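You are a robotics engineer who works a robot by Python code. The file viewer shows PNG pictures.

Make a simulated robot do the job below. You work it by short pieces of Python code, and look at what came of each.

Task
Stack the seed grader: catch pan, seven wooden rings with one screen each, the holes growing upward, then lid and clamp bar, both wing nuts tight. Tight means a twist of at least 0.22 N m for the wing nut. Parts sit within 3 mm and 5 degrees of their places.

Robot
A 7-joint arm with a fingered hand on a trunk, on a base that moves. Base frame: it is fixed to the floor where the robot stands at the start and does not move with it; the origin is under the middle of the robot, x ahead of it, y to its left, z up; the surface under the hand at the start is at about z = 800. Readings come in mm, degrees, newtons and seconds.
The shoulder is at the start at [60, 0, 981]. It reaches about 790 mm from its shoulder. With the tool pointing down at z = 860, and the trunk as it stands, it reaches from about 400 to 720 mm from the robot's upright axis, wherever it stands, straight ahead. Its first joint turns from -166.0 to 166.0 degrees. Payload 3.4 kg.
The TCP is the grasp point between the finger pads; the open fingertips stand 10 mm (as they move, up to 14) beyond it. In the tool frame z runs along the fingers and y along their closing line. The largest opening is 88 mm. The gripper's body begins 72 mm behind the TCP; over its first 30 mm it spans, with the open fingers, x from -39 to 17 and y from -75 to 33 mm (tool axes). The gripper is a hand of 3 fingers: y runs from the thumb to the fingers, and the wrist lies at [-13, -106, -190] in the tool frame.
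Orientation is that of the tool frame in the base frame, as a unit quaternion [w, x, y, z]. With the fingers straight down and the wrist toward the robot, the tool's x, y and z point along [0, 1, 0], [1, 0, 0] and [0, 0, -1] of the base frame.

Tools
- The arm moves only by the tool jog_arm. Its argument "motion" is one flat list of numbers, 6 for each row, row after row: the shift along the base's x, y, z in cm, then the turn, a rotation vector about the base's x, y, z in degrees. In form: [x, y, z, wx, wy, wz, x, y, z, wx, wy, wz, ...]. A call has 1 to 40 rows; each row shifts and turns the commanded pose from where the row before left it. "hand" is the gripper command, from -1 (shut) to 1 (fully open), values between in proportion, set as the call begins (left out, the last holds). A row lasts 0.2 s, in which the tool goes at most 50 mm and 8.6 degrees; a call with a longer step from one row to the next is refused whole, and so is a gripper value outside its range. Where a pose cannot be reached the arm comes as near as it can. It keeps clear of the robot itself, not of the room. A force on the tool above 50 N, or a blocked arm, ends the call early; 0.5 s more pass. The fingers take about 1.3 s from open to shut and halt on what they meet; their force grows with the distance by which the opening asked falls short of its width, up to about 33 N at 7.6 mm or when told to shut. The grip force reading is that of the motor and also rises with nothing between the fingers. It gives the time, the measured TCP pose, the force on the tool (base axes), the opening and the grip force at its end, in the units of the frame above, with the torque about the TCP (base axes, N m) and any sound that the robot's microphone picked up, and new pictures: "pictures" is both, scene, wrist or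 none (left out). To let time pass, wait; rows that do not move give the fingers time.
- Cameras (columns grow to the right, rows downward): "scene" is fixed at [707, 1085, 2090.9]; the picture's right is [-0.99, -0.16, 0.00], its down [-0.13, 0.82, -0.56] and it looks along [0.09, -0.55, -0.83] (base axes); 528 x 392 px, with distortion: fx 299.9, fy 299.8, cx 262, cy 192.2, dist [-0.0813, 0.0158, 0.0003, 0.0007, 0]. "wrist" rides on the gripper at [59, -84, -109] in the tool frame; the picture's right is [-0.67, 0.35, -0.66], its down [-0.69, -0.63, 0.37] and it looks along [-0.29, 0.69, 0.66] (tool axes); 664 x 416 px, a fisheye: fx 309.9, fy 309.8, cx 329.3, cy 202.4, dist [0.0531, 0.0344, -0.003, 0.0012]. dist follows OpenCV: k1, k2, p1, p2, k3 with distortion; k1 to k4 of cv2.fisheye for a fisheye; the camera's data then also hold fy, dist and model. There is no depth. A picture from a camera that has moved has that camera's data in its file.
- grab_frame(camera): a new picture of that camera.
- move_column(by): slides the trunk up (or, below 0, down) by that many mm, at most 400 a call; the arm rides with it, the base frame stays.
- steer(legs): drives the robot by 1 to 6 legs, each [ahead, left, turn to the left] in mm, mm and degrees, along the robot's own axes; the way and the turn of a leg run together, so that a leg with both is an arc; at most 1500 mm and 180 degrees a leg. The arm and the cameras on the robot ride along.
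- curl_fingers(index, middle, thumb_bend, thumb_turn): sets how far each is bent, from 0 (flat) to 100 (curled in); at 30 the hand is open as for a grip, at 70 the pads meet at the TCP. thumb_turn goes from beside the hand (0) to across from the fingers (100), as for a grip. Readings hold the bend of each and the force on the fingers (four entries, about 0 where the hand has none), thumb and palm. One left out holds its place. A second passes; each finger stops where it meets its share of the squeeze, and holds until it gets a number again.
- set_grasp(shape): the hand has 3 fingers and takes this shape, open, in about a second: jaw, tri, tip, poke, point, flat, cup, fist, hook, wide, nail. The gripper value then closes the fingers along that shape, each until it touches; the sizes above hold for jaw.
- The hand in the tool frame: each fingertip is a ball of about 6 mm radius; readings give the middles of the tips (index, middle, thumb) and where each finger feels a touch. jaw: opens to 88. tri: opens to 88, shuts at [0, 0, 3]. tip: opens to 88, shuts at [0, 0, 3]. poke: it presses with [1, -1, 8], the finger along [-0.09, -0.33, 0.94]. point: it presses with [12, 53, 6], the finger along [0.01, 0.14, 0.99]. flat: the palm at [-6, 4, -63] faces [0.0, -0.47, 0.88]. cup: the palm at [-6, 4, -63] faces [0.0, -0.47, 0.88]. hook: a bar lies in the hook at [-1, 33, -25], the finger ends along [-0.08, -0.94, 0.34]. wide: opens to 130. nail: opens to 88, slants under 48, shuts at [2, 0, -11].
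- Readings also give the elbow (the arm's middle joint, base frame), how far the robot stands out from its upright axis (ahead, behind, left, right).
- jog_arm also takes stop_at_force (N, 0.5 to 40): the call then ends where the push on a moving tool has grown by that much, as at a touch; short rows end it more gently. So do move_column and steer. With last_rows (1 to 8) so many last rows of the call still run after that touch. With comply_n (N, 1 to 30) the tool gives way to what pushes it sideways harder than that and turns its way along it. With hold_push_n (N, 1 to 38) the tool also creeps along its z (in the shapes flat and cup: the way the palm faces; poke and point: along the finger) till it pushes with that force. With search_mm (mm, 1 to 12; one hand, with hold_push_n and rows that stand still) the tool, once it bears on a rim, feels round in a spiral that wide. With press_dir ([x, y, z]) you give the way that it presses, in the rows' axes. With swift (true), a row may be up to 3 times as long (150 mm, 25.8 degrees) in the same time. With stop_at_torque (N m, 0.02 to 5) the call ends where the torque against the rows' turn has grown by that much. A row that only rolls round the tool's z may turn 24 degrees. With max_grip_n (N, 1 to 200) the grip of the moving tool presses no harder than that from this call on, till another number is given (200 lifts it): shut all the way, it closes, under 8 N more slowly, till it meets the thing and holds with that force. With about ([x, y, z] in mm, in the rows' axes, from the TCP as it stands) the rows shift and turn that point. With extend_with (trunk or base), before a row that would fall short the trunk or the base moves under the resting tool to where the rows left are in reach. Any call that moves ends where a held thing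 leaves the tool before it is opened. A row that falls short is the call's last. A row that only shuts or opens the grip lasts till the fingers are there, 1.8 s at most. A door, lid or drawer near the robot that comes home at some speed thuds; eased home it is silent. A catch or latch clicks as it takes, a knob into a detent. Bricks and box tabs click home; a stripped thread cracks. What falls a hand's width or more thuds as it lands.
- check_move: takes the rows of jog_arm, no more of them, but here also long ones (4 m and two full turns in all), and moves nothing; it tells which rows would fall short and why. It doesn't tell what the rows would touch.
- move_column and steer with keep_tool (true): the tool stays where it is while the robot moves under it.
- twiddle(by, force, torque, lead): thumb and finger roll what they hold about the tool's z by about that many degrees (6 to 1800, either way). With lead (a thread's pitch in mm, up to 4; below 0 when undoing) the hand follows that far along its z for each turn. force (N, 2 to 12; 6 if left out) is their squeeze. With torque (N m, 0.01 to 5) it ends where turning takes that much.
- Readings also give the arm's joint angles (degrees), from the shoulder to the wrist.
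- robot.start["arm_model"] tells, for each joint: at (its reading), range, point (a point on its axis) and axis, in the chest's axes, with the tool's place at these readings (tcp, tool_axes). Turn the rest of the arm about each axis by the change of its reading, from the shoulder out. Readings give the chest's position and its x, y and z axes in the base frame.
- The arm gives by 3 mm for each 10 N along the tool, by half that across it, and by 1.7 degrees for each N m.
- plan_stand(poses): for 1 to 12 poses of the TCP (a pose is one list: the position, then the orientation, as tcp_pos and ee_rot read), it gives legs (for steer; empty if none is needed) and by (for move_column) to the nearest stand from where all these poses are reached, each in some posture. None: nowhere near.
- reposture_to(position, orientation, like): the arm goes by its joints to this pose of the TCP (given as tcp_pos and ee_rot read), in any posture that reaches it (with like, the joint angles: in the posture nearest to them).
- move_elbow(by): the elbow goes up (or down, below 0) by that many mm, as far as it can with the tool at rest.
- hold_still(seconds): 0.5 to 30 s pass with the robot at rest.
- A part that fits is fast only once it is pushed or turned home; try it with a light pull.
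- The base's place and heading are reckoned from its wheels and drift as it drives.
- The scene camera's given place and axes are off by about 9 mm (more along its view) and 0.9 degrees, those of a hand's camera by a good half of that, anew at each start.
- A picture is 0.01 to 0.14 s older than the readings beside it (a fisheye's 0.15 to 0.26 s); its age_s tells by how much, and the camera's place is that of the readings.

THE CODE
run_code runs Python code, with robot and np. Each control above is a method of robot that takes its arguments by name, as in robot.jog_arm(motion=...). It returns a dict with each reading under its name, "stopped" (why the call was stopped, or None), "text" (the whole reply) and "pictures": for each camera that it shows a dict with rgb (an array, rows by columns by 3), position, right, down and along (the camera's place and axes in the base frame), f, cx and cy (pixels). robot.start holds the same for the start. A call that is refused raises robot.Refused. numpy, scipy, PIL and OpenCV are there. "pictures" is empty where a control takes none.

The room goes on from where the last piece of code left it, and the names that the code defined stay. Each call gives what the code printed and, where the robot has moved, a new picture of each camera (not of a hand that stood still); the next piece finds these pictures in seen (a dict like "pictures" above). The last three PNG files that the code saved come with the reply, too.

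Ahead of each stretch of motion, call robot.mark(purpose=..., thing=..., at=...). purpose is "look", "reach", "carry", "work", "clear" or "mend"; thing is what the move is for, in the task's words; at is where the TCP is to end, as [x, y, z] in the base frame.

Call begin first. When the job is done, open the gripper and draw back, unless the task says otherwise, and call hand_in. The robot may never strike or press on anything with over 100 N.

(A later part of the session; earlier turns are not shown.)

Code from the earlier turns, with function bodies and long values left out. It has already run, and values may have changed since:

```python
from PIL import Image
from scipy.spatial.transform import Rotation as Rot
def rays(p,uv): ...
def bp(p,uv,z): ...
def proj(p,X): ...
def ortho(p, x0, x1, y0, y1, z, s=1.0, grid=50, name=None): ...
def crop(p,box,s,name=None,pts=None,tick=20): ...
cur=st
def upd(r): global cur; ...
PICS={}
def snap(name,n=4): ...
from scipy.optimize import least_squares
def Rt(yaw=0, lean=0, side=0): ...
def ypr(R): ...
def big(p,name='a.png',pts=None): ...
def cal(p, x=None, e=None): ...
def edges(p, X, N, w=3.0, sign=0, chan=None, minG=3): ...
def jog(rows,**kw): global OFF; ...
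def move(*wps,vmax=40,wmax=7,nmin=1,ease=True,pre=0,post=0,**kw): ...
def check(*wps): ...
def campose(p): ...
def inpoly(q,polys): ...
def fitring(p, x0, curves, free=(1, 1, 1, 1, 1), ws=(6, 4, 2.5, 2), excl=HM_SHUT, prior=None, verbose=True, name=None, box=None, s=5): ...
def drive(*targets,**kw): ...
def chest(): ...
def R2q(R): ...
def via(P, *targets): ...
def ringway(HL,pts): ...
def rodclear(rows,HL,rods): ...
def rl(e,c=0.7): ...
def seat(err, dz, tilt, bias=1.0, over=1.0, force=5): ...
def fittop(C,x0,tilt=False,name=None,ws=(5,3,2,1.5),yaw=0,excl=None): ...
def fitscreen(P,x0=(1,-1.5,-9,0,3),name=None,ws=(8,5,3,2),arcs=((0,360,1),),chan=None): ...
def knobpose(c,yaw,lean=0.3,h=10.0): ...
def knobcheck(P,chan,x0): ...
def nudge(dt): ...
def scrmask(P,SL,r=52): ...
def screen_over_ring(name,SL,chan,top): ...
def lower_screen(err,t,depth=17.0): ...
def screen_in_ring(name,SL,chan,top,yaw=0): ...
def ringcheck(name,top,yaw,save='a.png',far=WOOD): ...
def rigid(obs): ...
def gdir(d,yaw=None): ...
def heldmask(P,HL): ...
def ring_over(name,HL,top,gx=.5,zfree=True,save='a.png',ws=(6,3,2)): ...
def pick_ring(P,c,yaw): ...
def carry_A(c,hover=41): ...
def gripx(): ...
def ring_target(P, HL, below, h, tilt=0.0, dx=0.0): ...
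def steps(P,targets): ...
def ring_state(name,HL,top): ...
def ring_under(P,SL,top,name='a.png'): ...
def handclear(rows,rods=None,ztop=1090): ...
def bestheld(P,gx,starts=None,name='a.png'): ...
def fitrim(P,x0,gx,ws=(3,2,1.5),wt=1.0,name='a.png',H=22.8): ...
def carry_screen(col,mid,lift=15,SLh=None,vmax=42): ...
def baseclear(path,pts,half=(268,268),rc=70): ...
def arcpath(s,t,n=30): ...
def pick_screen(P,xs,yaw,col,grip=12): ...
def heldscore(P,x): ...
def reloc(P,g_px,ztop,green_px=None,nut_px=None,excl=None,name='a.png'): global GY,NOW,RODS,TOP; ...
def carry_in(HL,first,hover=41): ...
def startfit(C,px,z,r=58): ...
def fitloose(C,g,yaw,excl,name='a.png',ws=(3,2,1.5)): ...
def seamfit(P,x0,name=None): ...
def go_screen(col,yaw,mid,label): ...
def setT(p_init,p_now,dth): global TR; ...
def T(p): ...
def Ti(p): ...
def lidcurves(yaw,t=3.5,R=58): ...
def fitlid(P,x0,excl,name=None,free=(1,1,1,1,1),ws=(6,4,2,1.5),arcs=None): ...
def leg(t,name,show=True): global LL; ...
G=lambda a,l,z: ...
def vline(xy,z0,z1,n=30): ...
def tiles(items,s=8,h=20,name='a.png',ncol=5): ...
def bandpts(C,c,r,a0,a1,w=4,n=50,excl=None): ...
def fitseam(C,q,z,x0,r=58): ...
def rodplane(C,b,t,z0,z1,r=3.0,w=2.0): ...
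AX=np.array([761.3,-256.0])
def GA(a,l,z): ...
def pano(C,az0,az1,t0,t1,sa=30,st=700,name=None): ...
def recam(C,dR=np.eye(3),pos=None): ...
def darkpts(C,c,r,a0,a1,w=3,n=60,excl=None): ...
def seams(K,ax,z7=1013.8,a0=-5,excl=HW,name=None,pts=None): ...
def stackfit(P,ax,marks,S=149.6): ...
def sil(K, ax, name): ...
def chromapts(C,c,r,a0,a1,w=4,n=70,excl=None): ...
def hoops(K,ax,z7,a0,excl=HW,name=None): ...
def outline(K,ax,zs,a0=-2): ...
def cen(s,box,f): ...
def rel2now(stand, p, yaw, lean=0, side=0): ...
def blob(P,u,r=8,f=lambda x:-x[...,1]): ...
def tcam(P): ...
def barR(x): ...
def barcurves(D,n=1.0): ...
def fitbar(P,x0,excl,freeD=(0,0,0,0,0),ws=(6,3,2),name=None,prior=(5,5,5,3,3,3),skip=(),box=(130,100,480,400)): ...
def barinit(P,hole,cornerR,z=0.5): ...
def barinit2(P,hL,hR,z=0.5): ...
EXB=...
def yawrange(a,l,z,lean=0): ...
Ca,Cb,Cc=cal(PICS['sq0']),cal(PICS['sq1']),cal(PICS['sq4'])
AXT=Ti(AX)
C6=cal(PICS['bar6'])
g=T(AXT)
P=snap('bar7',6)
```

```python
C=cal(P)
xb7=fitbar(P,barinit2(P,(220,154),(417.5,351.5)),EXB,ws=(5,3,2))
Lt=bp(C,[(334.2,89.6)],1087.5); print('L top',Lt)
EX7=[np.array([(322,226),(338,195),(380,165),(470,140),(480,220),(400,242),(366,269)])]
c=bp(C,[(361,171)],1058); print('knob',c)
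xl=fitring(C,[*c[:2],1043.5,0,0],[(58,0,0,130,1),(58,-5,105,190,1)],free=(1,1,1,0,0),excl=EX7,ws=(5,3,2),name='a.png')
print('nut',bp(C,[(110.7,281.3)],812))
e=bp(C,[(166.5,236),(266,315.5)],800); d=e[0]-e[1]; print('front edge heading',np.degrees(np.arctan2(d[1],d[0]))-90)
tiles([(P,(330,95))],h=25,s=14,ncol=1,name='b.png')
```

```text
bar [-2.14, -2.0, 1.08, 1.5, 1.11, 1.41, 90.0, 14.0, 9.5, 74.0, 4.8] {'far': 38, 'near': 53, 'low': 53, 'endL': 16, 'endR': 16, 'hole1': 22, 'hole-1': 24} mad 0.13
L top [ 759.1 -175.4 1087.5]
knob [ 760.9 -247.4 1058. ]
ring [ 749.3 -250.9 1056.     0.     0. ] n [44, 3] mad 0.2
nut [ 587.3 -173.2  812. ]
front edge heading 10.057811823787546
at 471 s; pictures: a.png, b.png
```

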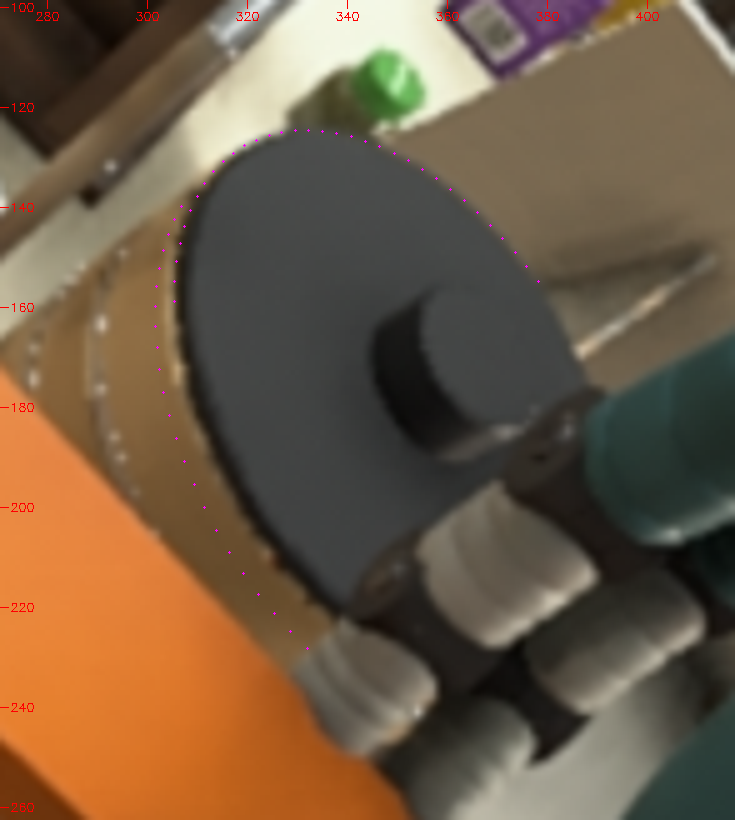

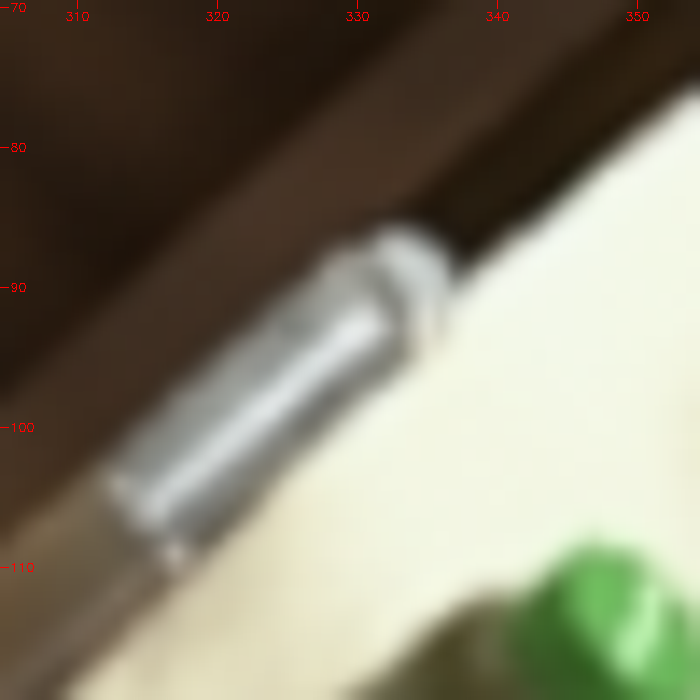

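```python
AX=np.array([768.6,-247.8]); GY=8.8
def barpose(xb,c,yaw):
    R=Rt(yaw,0)@barR(xb).T; return (np.array(c)-R@xb[:3],R)
tg=barpose(xb7,[*AX,1104.5],GY); print(tg[0],ypr(tg[1]))
wps=via(P,(tg[0]+gdir([-40,0,7]),tg[1]),tg)
check(*wps)
r=move(*wps,vmax=30,post=2); print(r['joint angles'])
P=snap('bar8',6); big(P)
xb8=fitbar(P,xb7[:6],EXB)
```

```text
[ 770.2 -245.3 1105.6] [10.2  1.5 -1.1]
every row is in reach
fingertips at the last pose, as now bent (base frame): [[784.0, -238.0, 1101.0], [787.0, -252.0, 1102.0], [750.0, -249.0, 1101.0]]
t=473.2 p=[ 771.4 -245.5 1102.8] ypl=[10.2  1.5 -1.1] F=[-0.3, -0.3, -1.2] T=[0.0, -0.01, 0.0] w=20.9 g=13.9 stop=None
   meas-cmd [ 1.5 -2.  -1.4] rot [ 0.  -0.  -0.1] ff [10.8, 2.9, 0.1, 0.1, 13.6, 0.0] touch [[4.4, 12.3, 2.6], [-10.8, 12.4, 3.1], [0.1, -16.6, 1.8]]
[-138.6, -28.4, -112.4, 65.0, -38.5, 65.1, 16.8]
bar [-1.91, -2.4, 0.67, 1.06, 3.35, 0.81, 90.0, 14.0, 9.5, 74.0, 4.8] {'far': 39, 'near': 53, 'low': 54, 'endL': 16, 'endR': 16, 'hole1': 24, 'hole-1': 24} mad 0.11
at 473 s; pictures: scene, wrist, a.png
```

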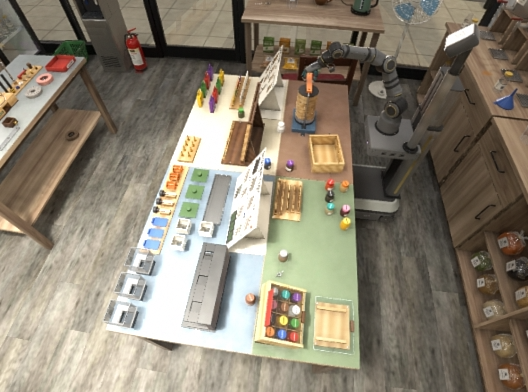

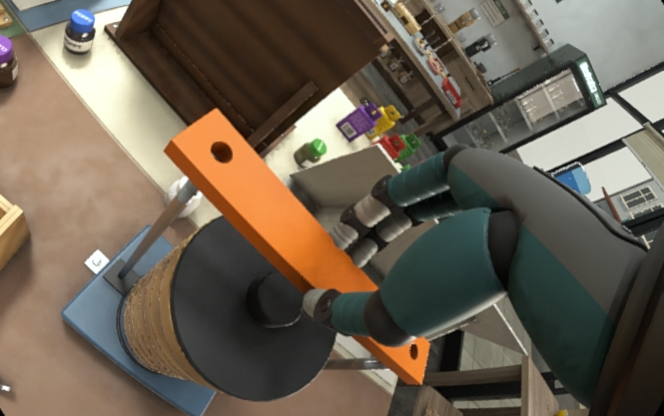

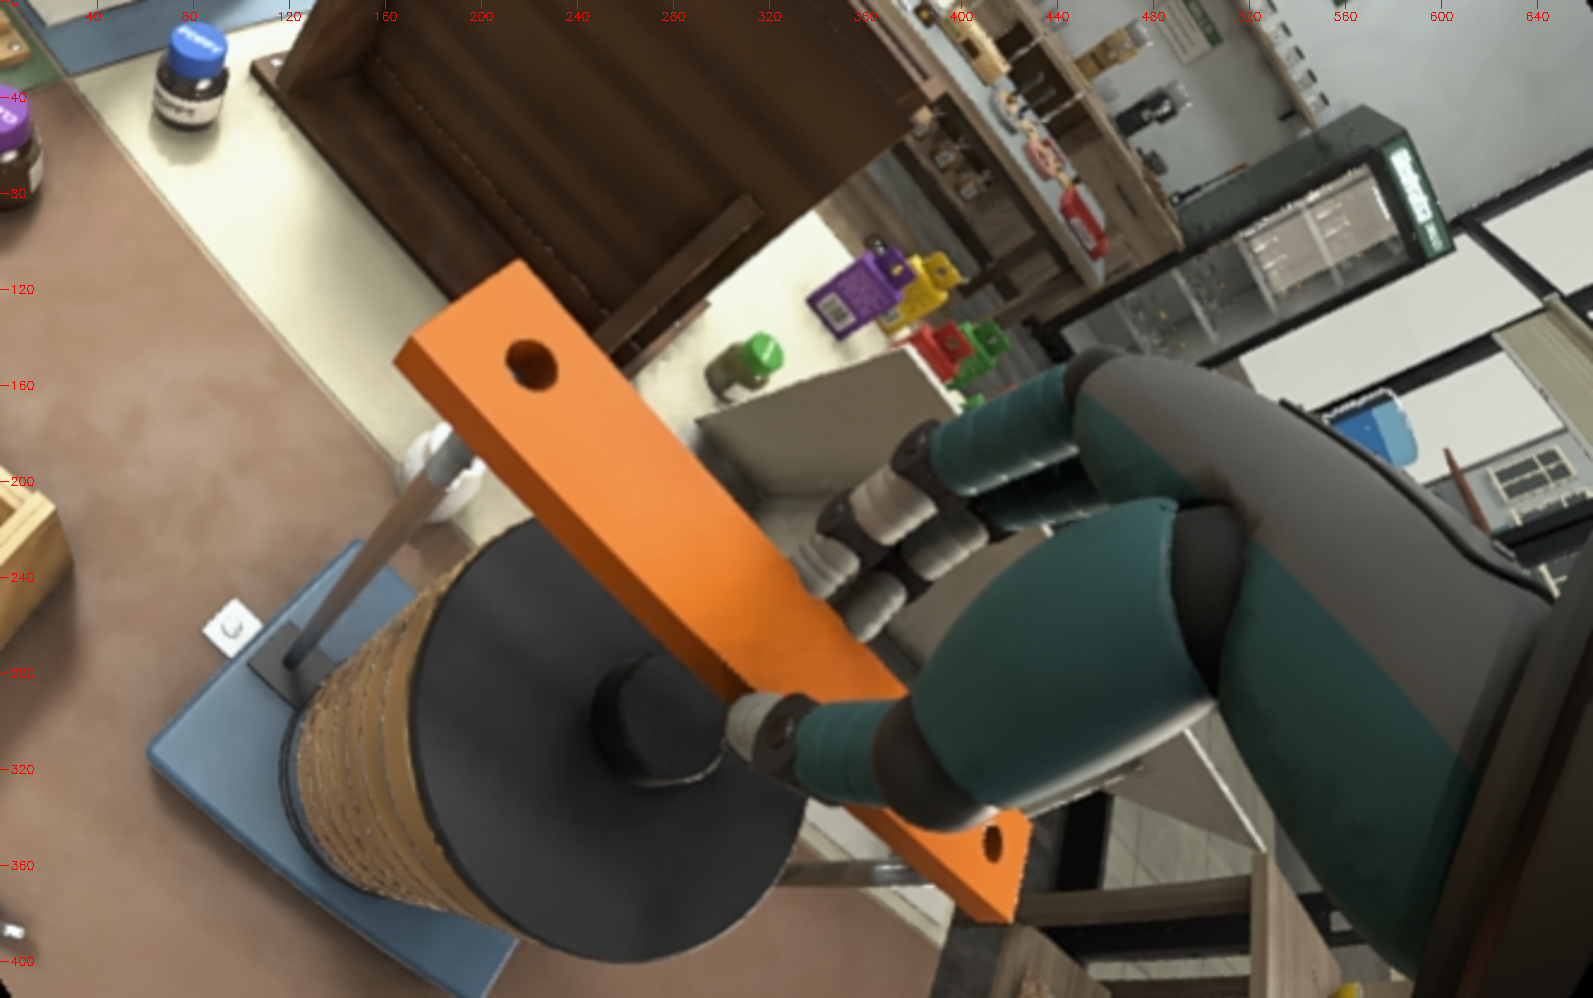

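```python
a=crop(P,(160,130,240,215),10,tick=10); b=crop(P,(325,315,440,400),10,tick=10); Image.fromarray(np.hstack([a,b])).save('a.png')
# length of the thread from the earlier close pictures
for k,top,end in [('l_over',(248.7,108.3),(216.5,146.3)),('l_in',(264.0,93.0),(228,133.5))]:
    Cq=cal(PICS[k]); t=bp(Cq,[top],1087.5); D=np.linalg.norm(t[:2]-Cq['position'][:2]); d=rays(Cq,[end])[0]; print(k,Cq['position'][2]+d[2]/np.hypot(d[0],d[1])*(D-4))
tiles([('l_over',(230,128)),('l_in',(245,113))],h=32,s=10,ncol=2,name='b.png')
```

```text
l_over 1063.2991907606304
l_in 1063.2388423555497
at 473 s; pictures: a.png, b.png
```

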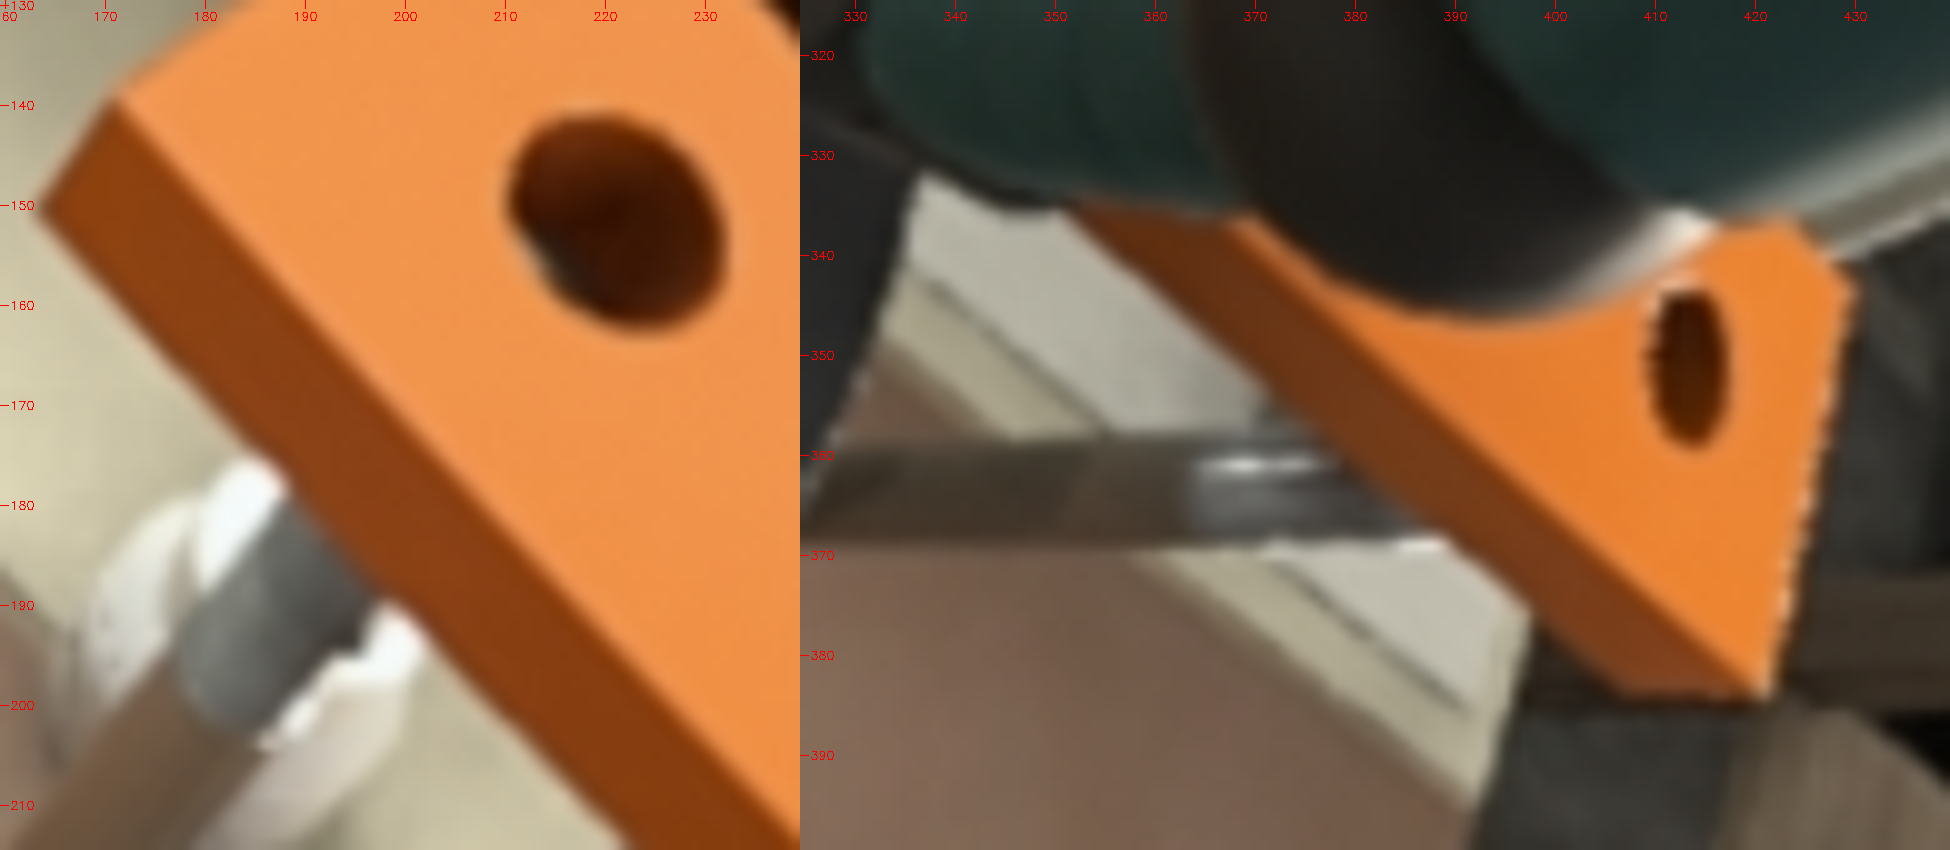

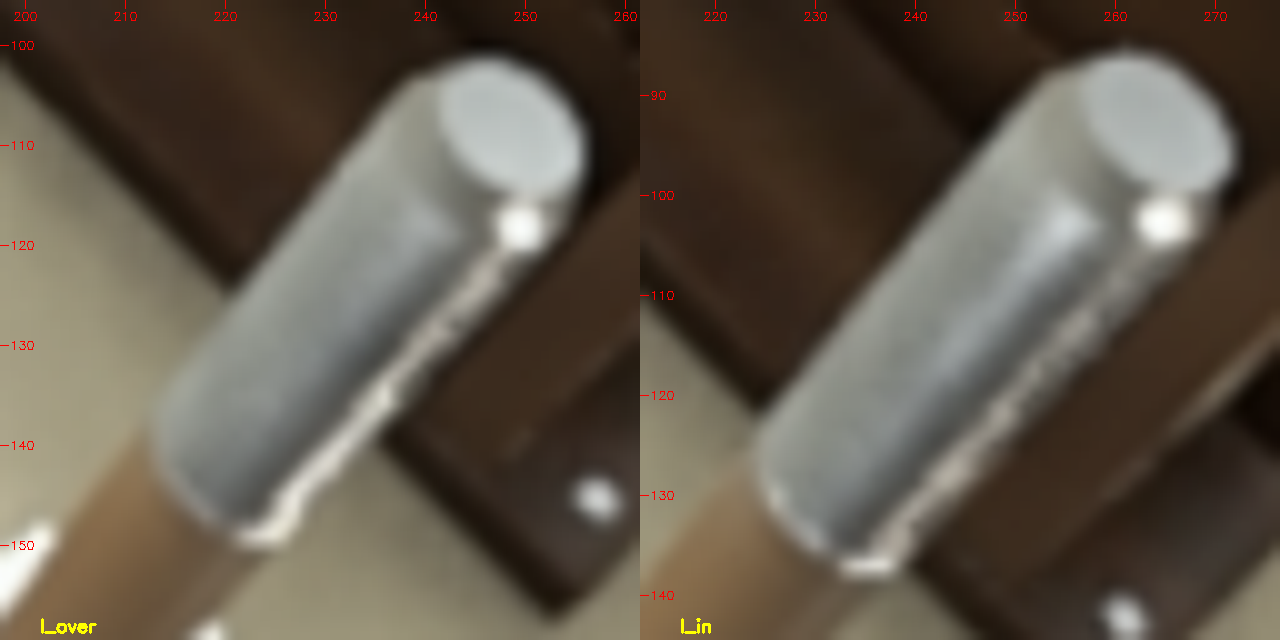

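```python
def fitrods(P,x0,ends,Lb=None,zr=((850,1062),(1046,1072)),excl=None,name=None,tops=None):
    C=cal(P); x=np.array([*x0,0,0],float); xs=x.copy()   # x,y,ztop,yaw,tiltx,tilty
    def rod(x,s,dz): Rr=Rot.from_rotvec(np.radians([x[4],x[5],0])).as_matrix(); return x[:3]+Rr@(gdir([0,74*s,0],x[3])+[0,0,dz])
    for w in (5,3,1.5):
        E=[]
        for s,(z0,z1) in zip((1,-1),zr):
            if z0 is None: continue
            X=np.array([rod(x,s,z-1087.5) for z in np.linspace(z0,z1,40 if s>0 else 24)]); v=X[-1]-C['position']; n=np.cross([0,0,1],v); n/=np.linalg.norm(n)
            for sg in (1,-1):
                q,ok=edges(C,X+n*sg*4,np.tile(n*sg,(len(X),1)),w,0,None,3)
                if excl is not None and len(q): q=q[~inpoly(q,excl)]
                if len(q): E.append((s,sg,q))
        def f(x):
            o=[]; o0=C['position']
            for s,sg,q in E:
                a,b=rod(x,s,0),rod(x,s,-100); d=rays(C,q); u=(a-b)/100; m=np.cross(u,d); m/=np.linalg.norm(m,axis=1)[:,None]
                dist=m@(o0-a); rng=np.linalg.norm((a-o0)[:2])/np.hypot(d[:,0],d[:,1]); o.append((dist-sg*4)*310/rng)
            for s,uv in ends.items():
                c=rod(x,s,-24.2); v=(c-o0)*[1,1,0]; v/=np.linalg.norm(v); u=proj(C,c-4*v); t=proj(C,c-4*v+[0,0,1])-u; t/=np.linalg.norm(t)
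                o.append(np.repeat((u-uv)@t,8))
            for s,uv in (tops or {}).items(): o.append(np.tile(proj(C,rod(x,s,0))-uv,8))
            if Lb is not None: o.append(np.tile(proj(C,rod(x,1,-249))-Lb,3)*.7)
            o.append((x-xs)/np.array([10,10,4,4,.5,.5])*.5)
            return np.concatenate(o)
        so=least_squares(f,x,loss='cauchy',f_scale=.6); x=so.x
    print('rods',x.round(2).tolist(),[len(e[2]) for e in E],'mad',np.median(np.abs(so.fun)).round(2))
    if name: crop(P,(100,100,460,400),4.4,name,np.vstack([e[2] for e in E]+[proj(C,[rod(x,s,0) for s in (1,-1)])]))
    return x,rod(x,1,0),rod(x,-1,0)
def holes(P,xb):
    p,R=campose(P); return [p+R@(barR(xb)@[s*74,0,9.5]+xb[:3]) for s in (1,-1)]
xr,RL,RR=fitrods(P,[*AX,1087.5,GY],{1:(179.5,200.3),-1:(363.3,363.5)},Lb=(121.5,275.5),zr=((850,1066),(1036,1072)),name='a.png')
hL,hR=holes(P,xb8); print(RL,RR); print('hole-rod',gdir(hL-RL,-GY),gdir(hR-RR,-GY))
xl=fitring(cal(P),[*xr[:2],1043.5,0,0],[(58,0,245,300,1),(58,-5,62,235,1)],free=(1,1,1,0,0),excl=EXB,ws=(5,3,2))
```

```text
rods [770.81, -249.66, 1085.85, 10.54, -0.27, 0.11] [40, 38, 7, 24] mad 0.15
[ 757.3 -176.9 1085.5] [ 784.3 -322.4 1086.2]
hole-rod [ 0.3  1.2 10.9] [-3.   1.3  4.3]
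ring [ 766.6 -252.8 1043.3    0.     0. ] n [18, 65] mad 0.38
at 473 s; pictures: a.png
```

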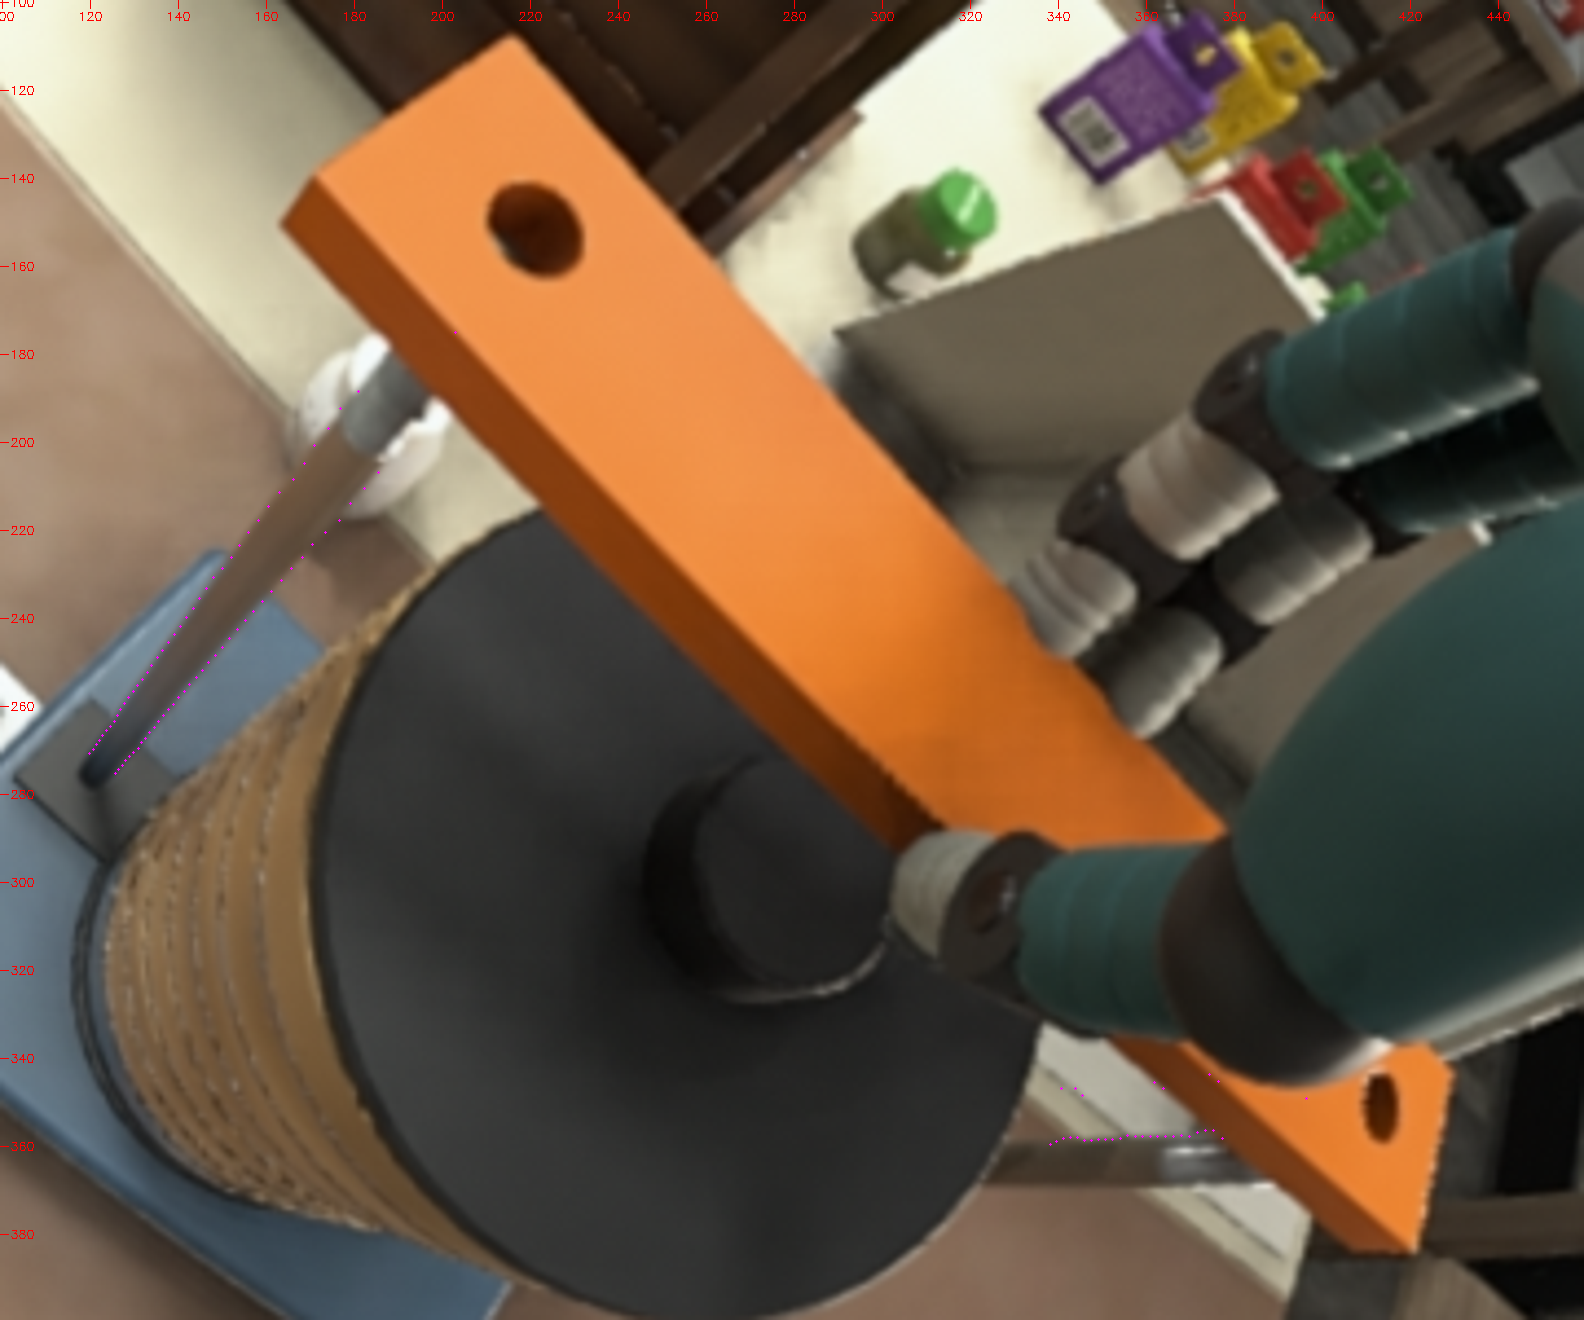

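```python
xr,RL,RR=fitrods(P,[766.8,-250.3,1086,7.3],{1:(179.5,200.3),-1:(363.3,363.5)},Lb=(121.5,275.5),zr=((850,1066),(1036,1072)),name='a.png')
GY=xr[3]; hL,hR=holes(P,xb8); print(RL,RR); print('hole-rod',gdir(hL-RL,-GY),gdir(hR-RR,-GY))
```

```text
rods [765.38, -250.73, 1089.7, 7.96, -0.21, -0.16] [40, 38, 23, 24] mad 0.21
[ 755.1 -177.4 1089.4] [ 775.6 -324.  1090. ]
hole-rod [2.4 1.5 7. ] [5.8 1.6 0.5]
at 473 s; pictures: a.png
```

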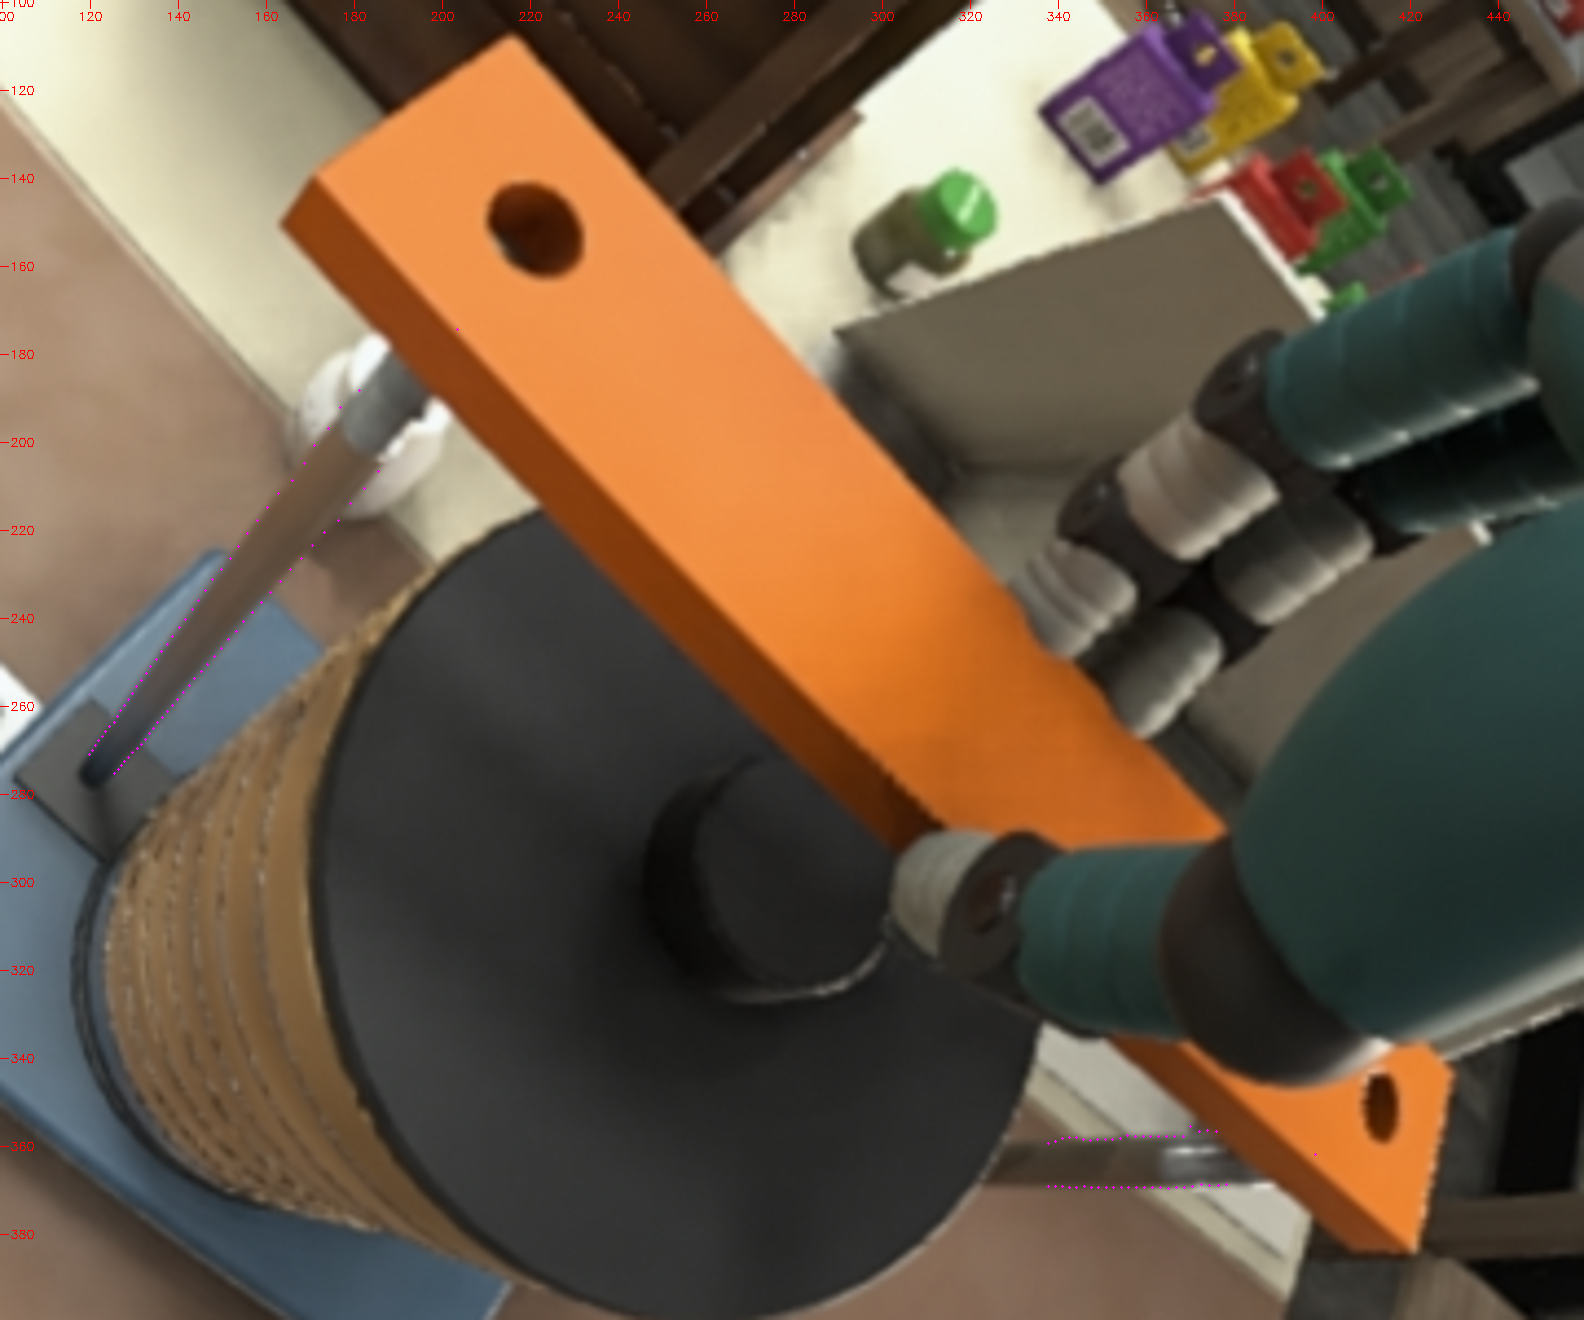

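```python
def baralign(P,xb,xr,gap):
    p,R=campose(P); Rg=Rot.from_rotvec(np.radians([xr[4],xr[5],0])).as_matrix()
    Rn=Rg@Rt(xr[3],0)@barR(xb).T; pn=xr[:3]+Rg@[0,0,gap+9.5]-Rn@xb[:3]
    return np.r_[(pn-p)/10,Rot.from_matrix(Rn@R.T).as_rotvec(degrees=True)]
row=baralign(P,xb8,xr,2.8); print(row)
r=jog([row*.55,row*.45,[0]*6,[0]*6])
P=snap('bar9',6); xb9=fitbar(P,[*xb8[:6]],EXB)
a=crop(P,(160,130,240,215),10,tick=10); b=crop(P,(325,315,440,400),10,tick=10); Image.fromarray(np.hstack([a,b])).save('a.png')
C=cal(P); print(proj(C,[RL-[4,0,24.2],RR-[2,-3.4,24.2],RL-[0,0,249]]))
tiles([(P,proj(C,RL-[0,0,249]))],h=20,s=10,ncol=1,name='b.png')
```

```text
[-0.4 -0.2 -0.1 -2.6  0.  -1.3]
t=474.1 p=[ 767.6 -247.3 1102.6] ypl=[ 9.   1.  -3.7] F=[0.0, -0.6, -1.2] T=[0.0, 0.0, 0.01] w=20.9 g=14.3 stop=None
   meas-cmd [ 1.5 -2.2 -0.6] rot [-0.   0.   0.1] ff [10.9, 2.9, 0.0, 0.0, 13.6, 0.0] touch [[5.2, 11.8, 3.7], [-10.0, 12.3, 3.5], [0.7, -16.4, 2.4]]
bar [-1.89, -2.4, 0.69, 1.06, 3.37, 0.82, 90.0, 14.0, 9.5, 74.0, 4.8] {'far': 39, 'near': 53, 'low': 54, 'endL': 16, 'endR': 16, 'hole1': 24, 'hole-1': 24} mad 0.12
[[185.5 188.7]
 [363.  352.4]
 [116.8 262.3]]
at 474 s; pictures: scene, wrist, a.png, b.png
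```

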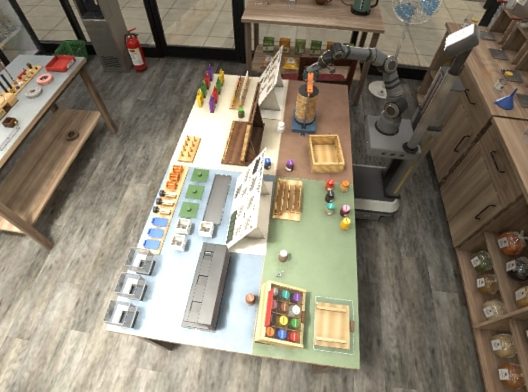

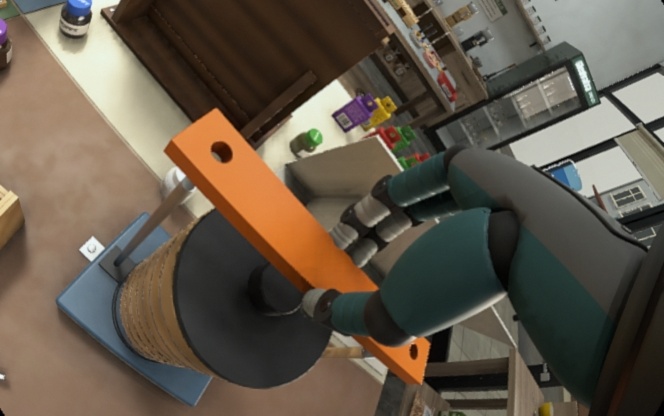

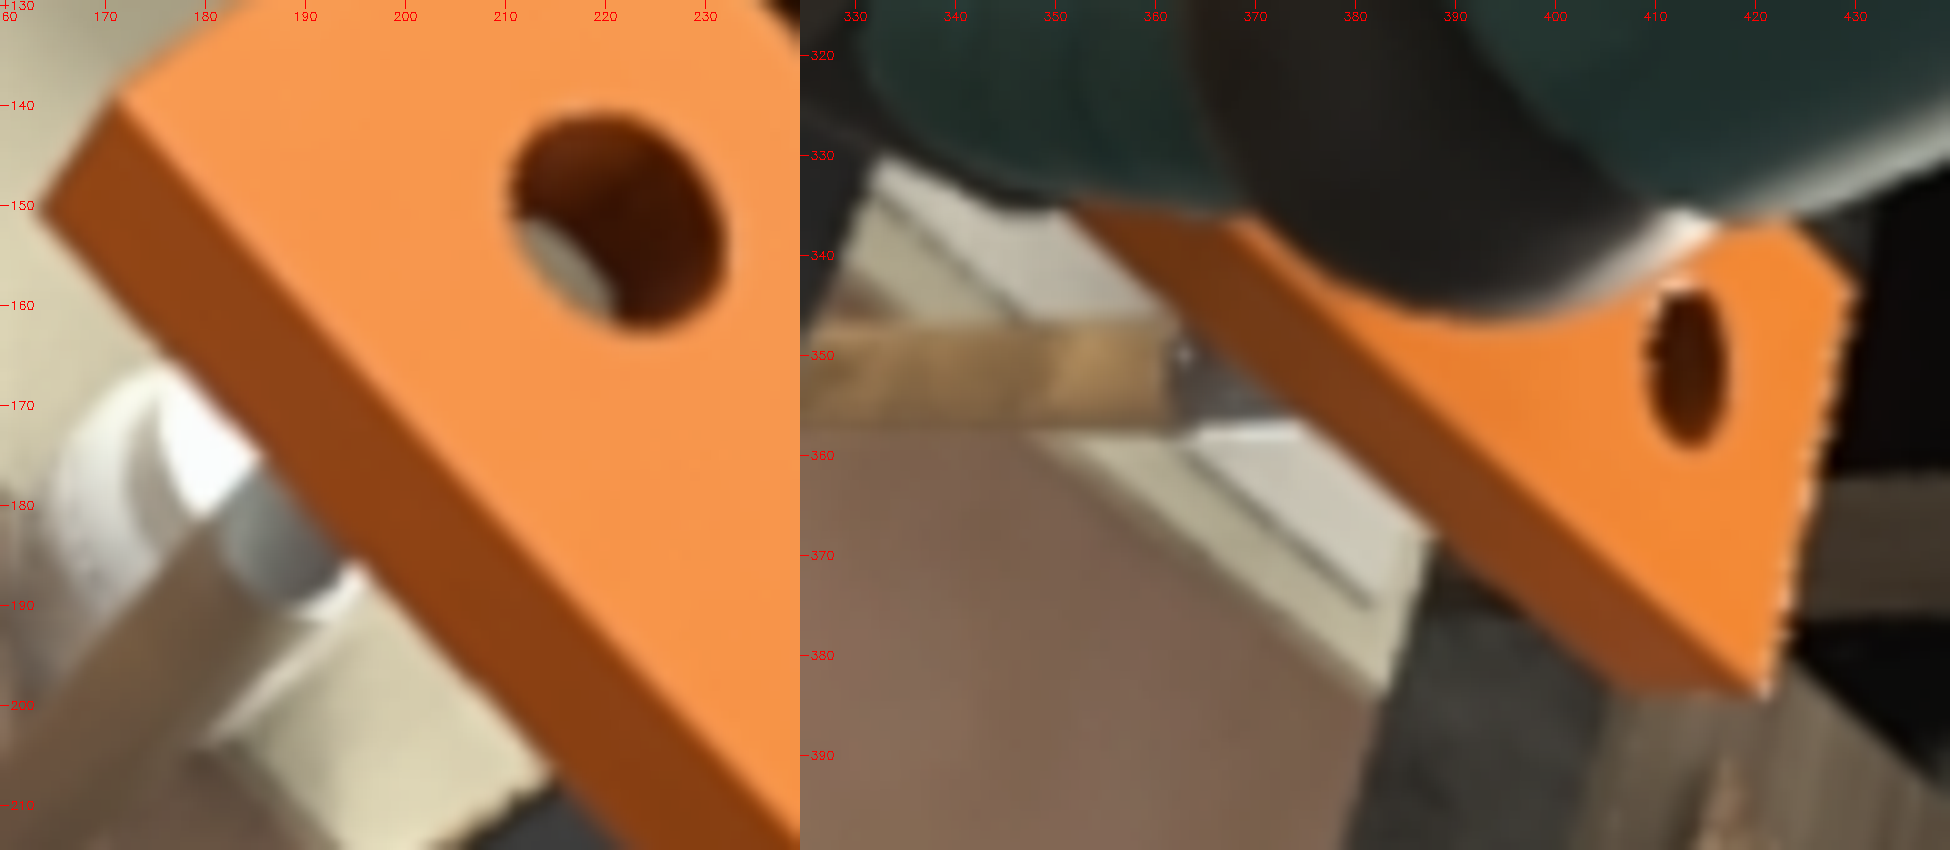

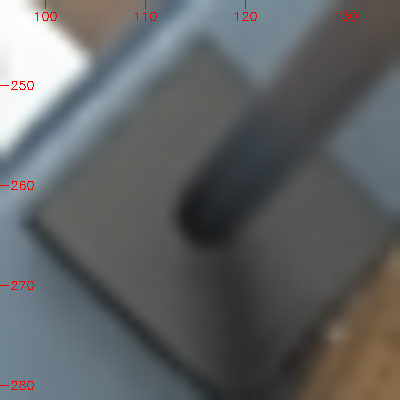

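```python
xr,RL,RR=fitrods(P,xr[:4],{1:(183.7,187.7),-1:(361,352)},Lb=(116.3,263),zr=((850,1066),(1036,1066)))
GY=xr[3]; hL,hR=holes(P,xb9); print(RL,RR); print('hole-rod',gdir(hL-RL,-GY),gdir(hR-RR,-GY))
print(baralign(P,xb9,xr,2.8))
xl=fitring(cal(P),[*xr[:2],1043.5,0,0],[(58,0,245,290,1),(58,-5,75,235,1)],free=(1,1,1,0,0),excl=EXB,ws=(5,3,2))
```

```text
rods [765.57, -249.2, 1088.76, 7.91, -0.41, 0.14] [39, 37, 18, 24] mad 0.23
[ 755.4 -175.9 1088.3] [ 775.8 -322.5 1089.3]
hole-rod [-1.7 -0.2  3.2] [-1.  -0.2  3. ]
[ 0.1  0.  -0.  -0.1  0.1 -0.3]
ring [ 766.7 -251.4 1042.8    0.     0. ] n [15, 61] mad 0.24
at 474 s; pictures: none, as the robot has not moved
```

```python
row=baralign(P,xb9,xr,3.1); row[2]=0
r=jog([row,[0,0,-.2,0,0,0],[0,0,-.2,0,0,0],[0,0,-.2,0,0,0],[0,0,-.25,0,0,0],[0,0,-.25,0,0,0],[0]*6],stop_at_force=3.5)
P=snap('bar10',4); xb10=fitbar(P,[*xb9[:6]],EXB)
a=crop(P,(160,115,260,215),8,tick=10); b=crop(P,(325,300,450,400),8,tick=10); Image.fromarray(np.hstack([a,b])).save('a.png')
```

```text
t=475.8 p=[ 768.  -246.8 1090.6] ypl=[ 8.6  0.9 -3.7] F=[0.7, 1.2, -2.0] T=[0.0, -0.03, 0.01] w=20.9 g=14.0 stop=None
   meas-cmd [ 0.6 -2.1 -1.6] rot [ 0.  -0.1 -0.1] ff [10.8, 3.5, 0.1, 0.1, 13.5, 0.0] touch [[5.2, 11.8, 3.2], [-10.1, 11.4, 3.2], [-0.1, -15.8, 2.1]]
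bar [-1.56, -2.23, 0.45, 1.12, -1.07, 0.63, 90.0, 14.0, 9.5, 74.0, 4.8] {'far': 37, 'near': 51, 'low': 54, 'endL': 16, 'endR': 16, 'hole1': 22, 'hole-1': 24} mad 0.14
at 476 s; pictures: scene, wrist, a.png
```

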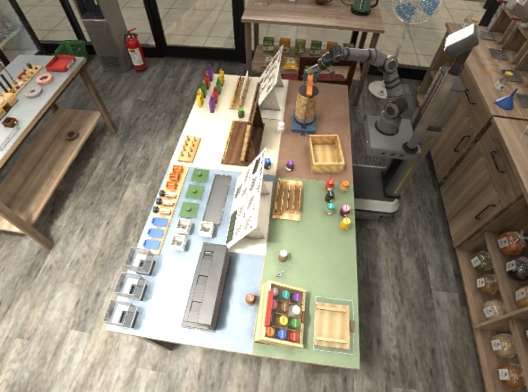

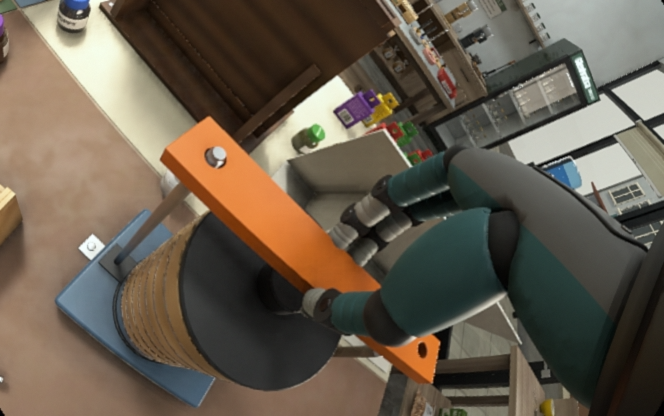

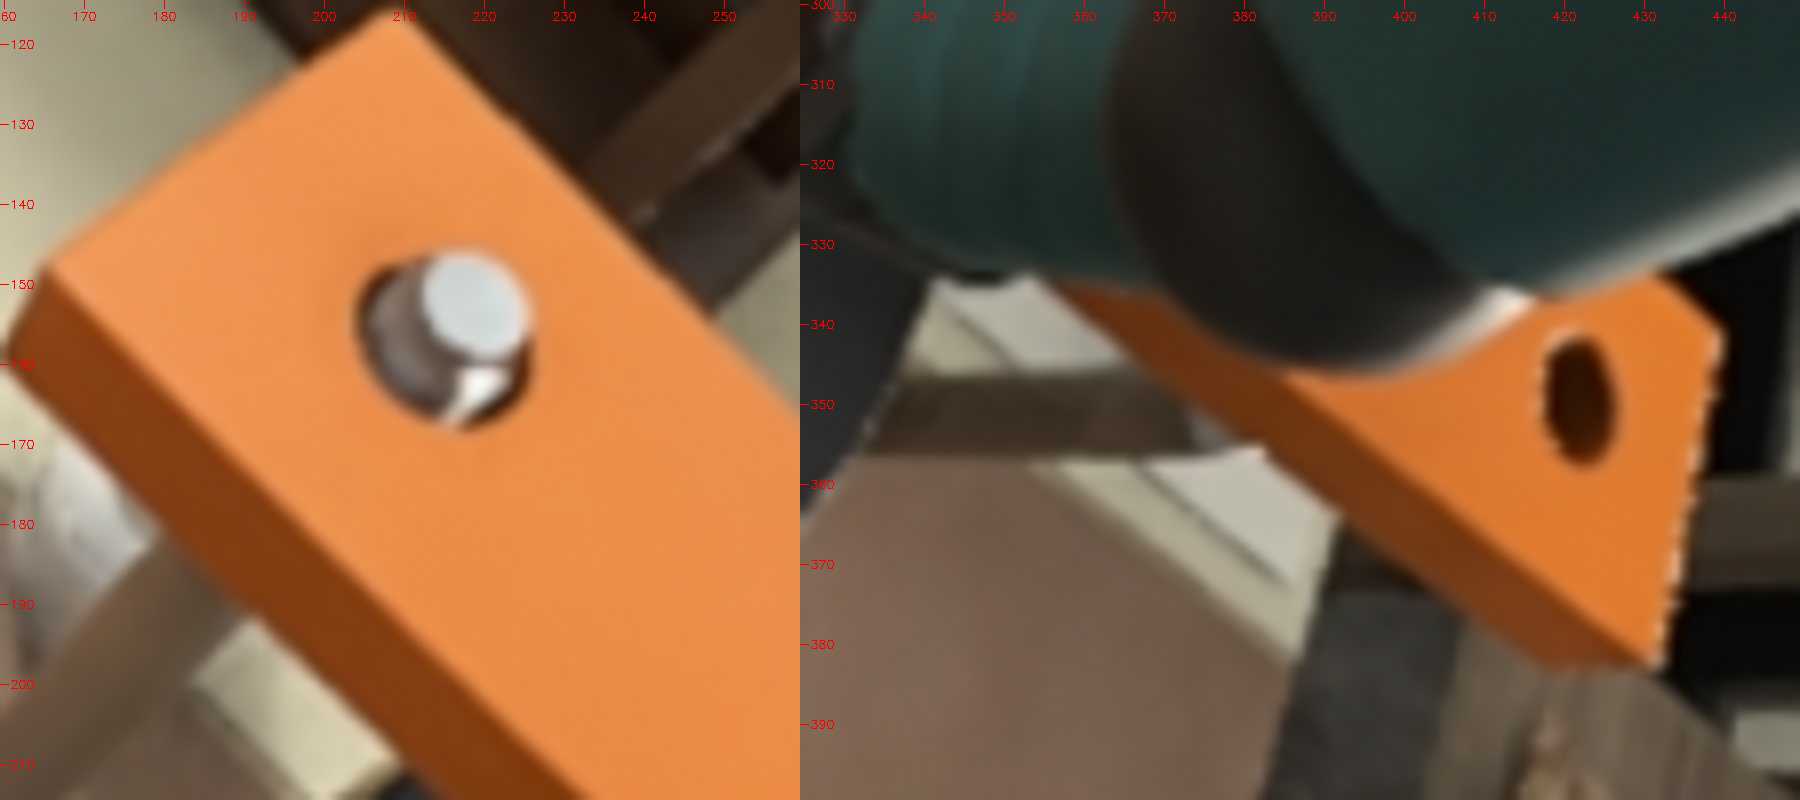

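```python
xr,RL,RR=fitrods(P,xr[:4],{-1:(373.3,352.5)},zr=((850,1056),(1030,1060)),tops={1:(219,152.2)},name='a.png')
hL,hR=holes(P,xb10); print(RL,RR); print('hole(bottom)-rod top',gdir(hL-RL,-GY),gdir(hR-RR,-GY))
K=tcam(P); p,R=campose(P)
print('L rod top in bar frame',barR(xb10).T@(R.T@(RL-p)-xb10[:3]),'R',barR(xb10).T@(R.T@(RR-p)-xb10[:3]))
```

```text
rods [766.0, -250.54, 1088.94, 7.57, -0.06, -1.38] [37, 38, 20, 24] mad 0.12
[ 756.3 -177.2 1088.6] [ 775.8 -323.9 1089.2]
hole(bottom)-rod top [ -0.6  -1.2 -12.8] [-0.  -0.7 -1.2]
L rod top in bar frame [74.1  0.6 -3.4] R [-73.4   0.    8.3]
at 476 s; pictures: a.png
```

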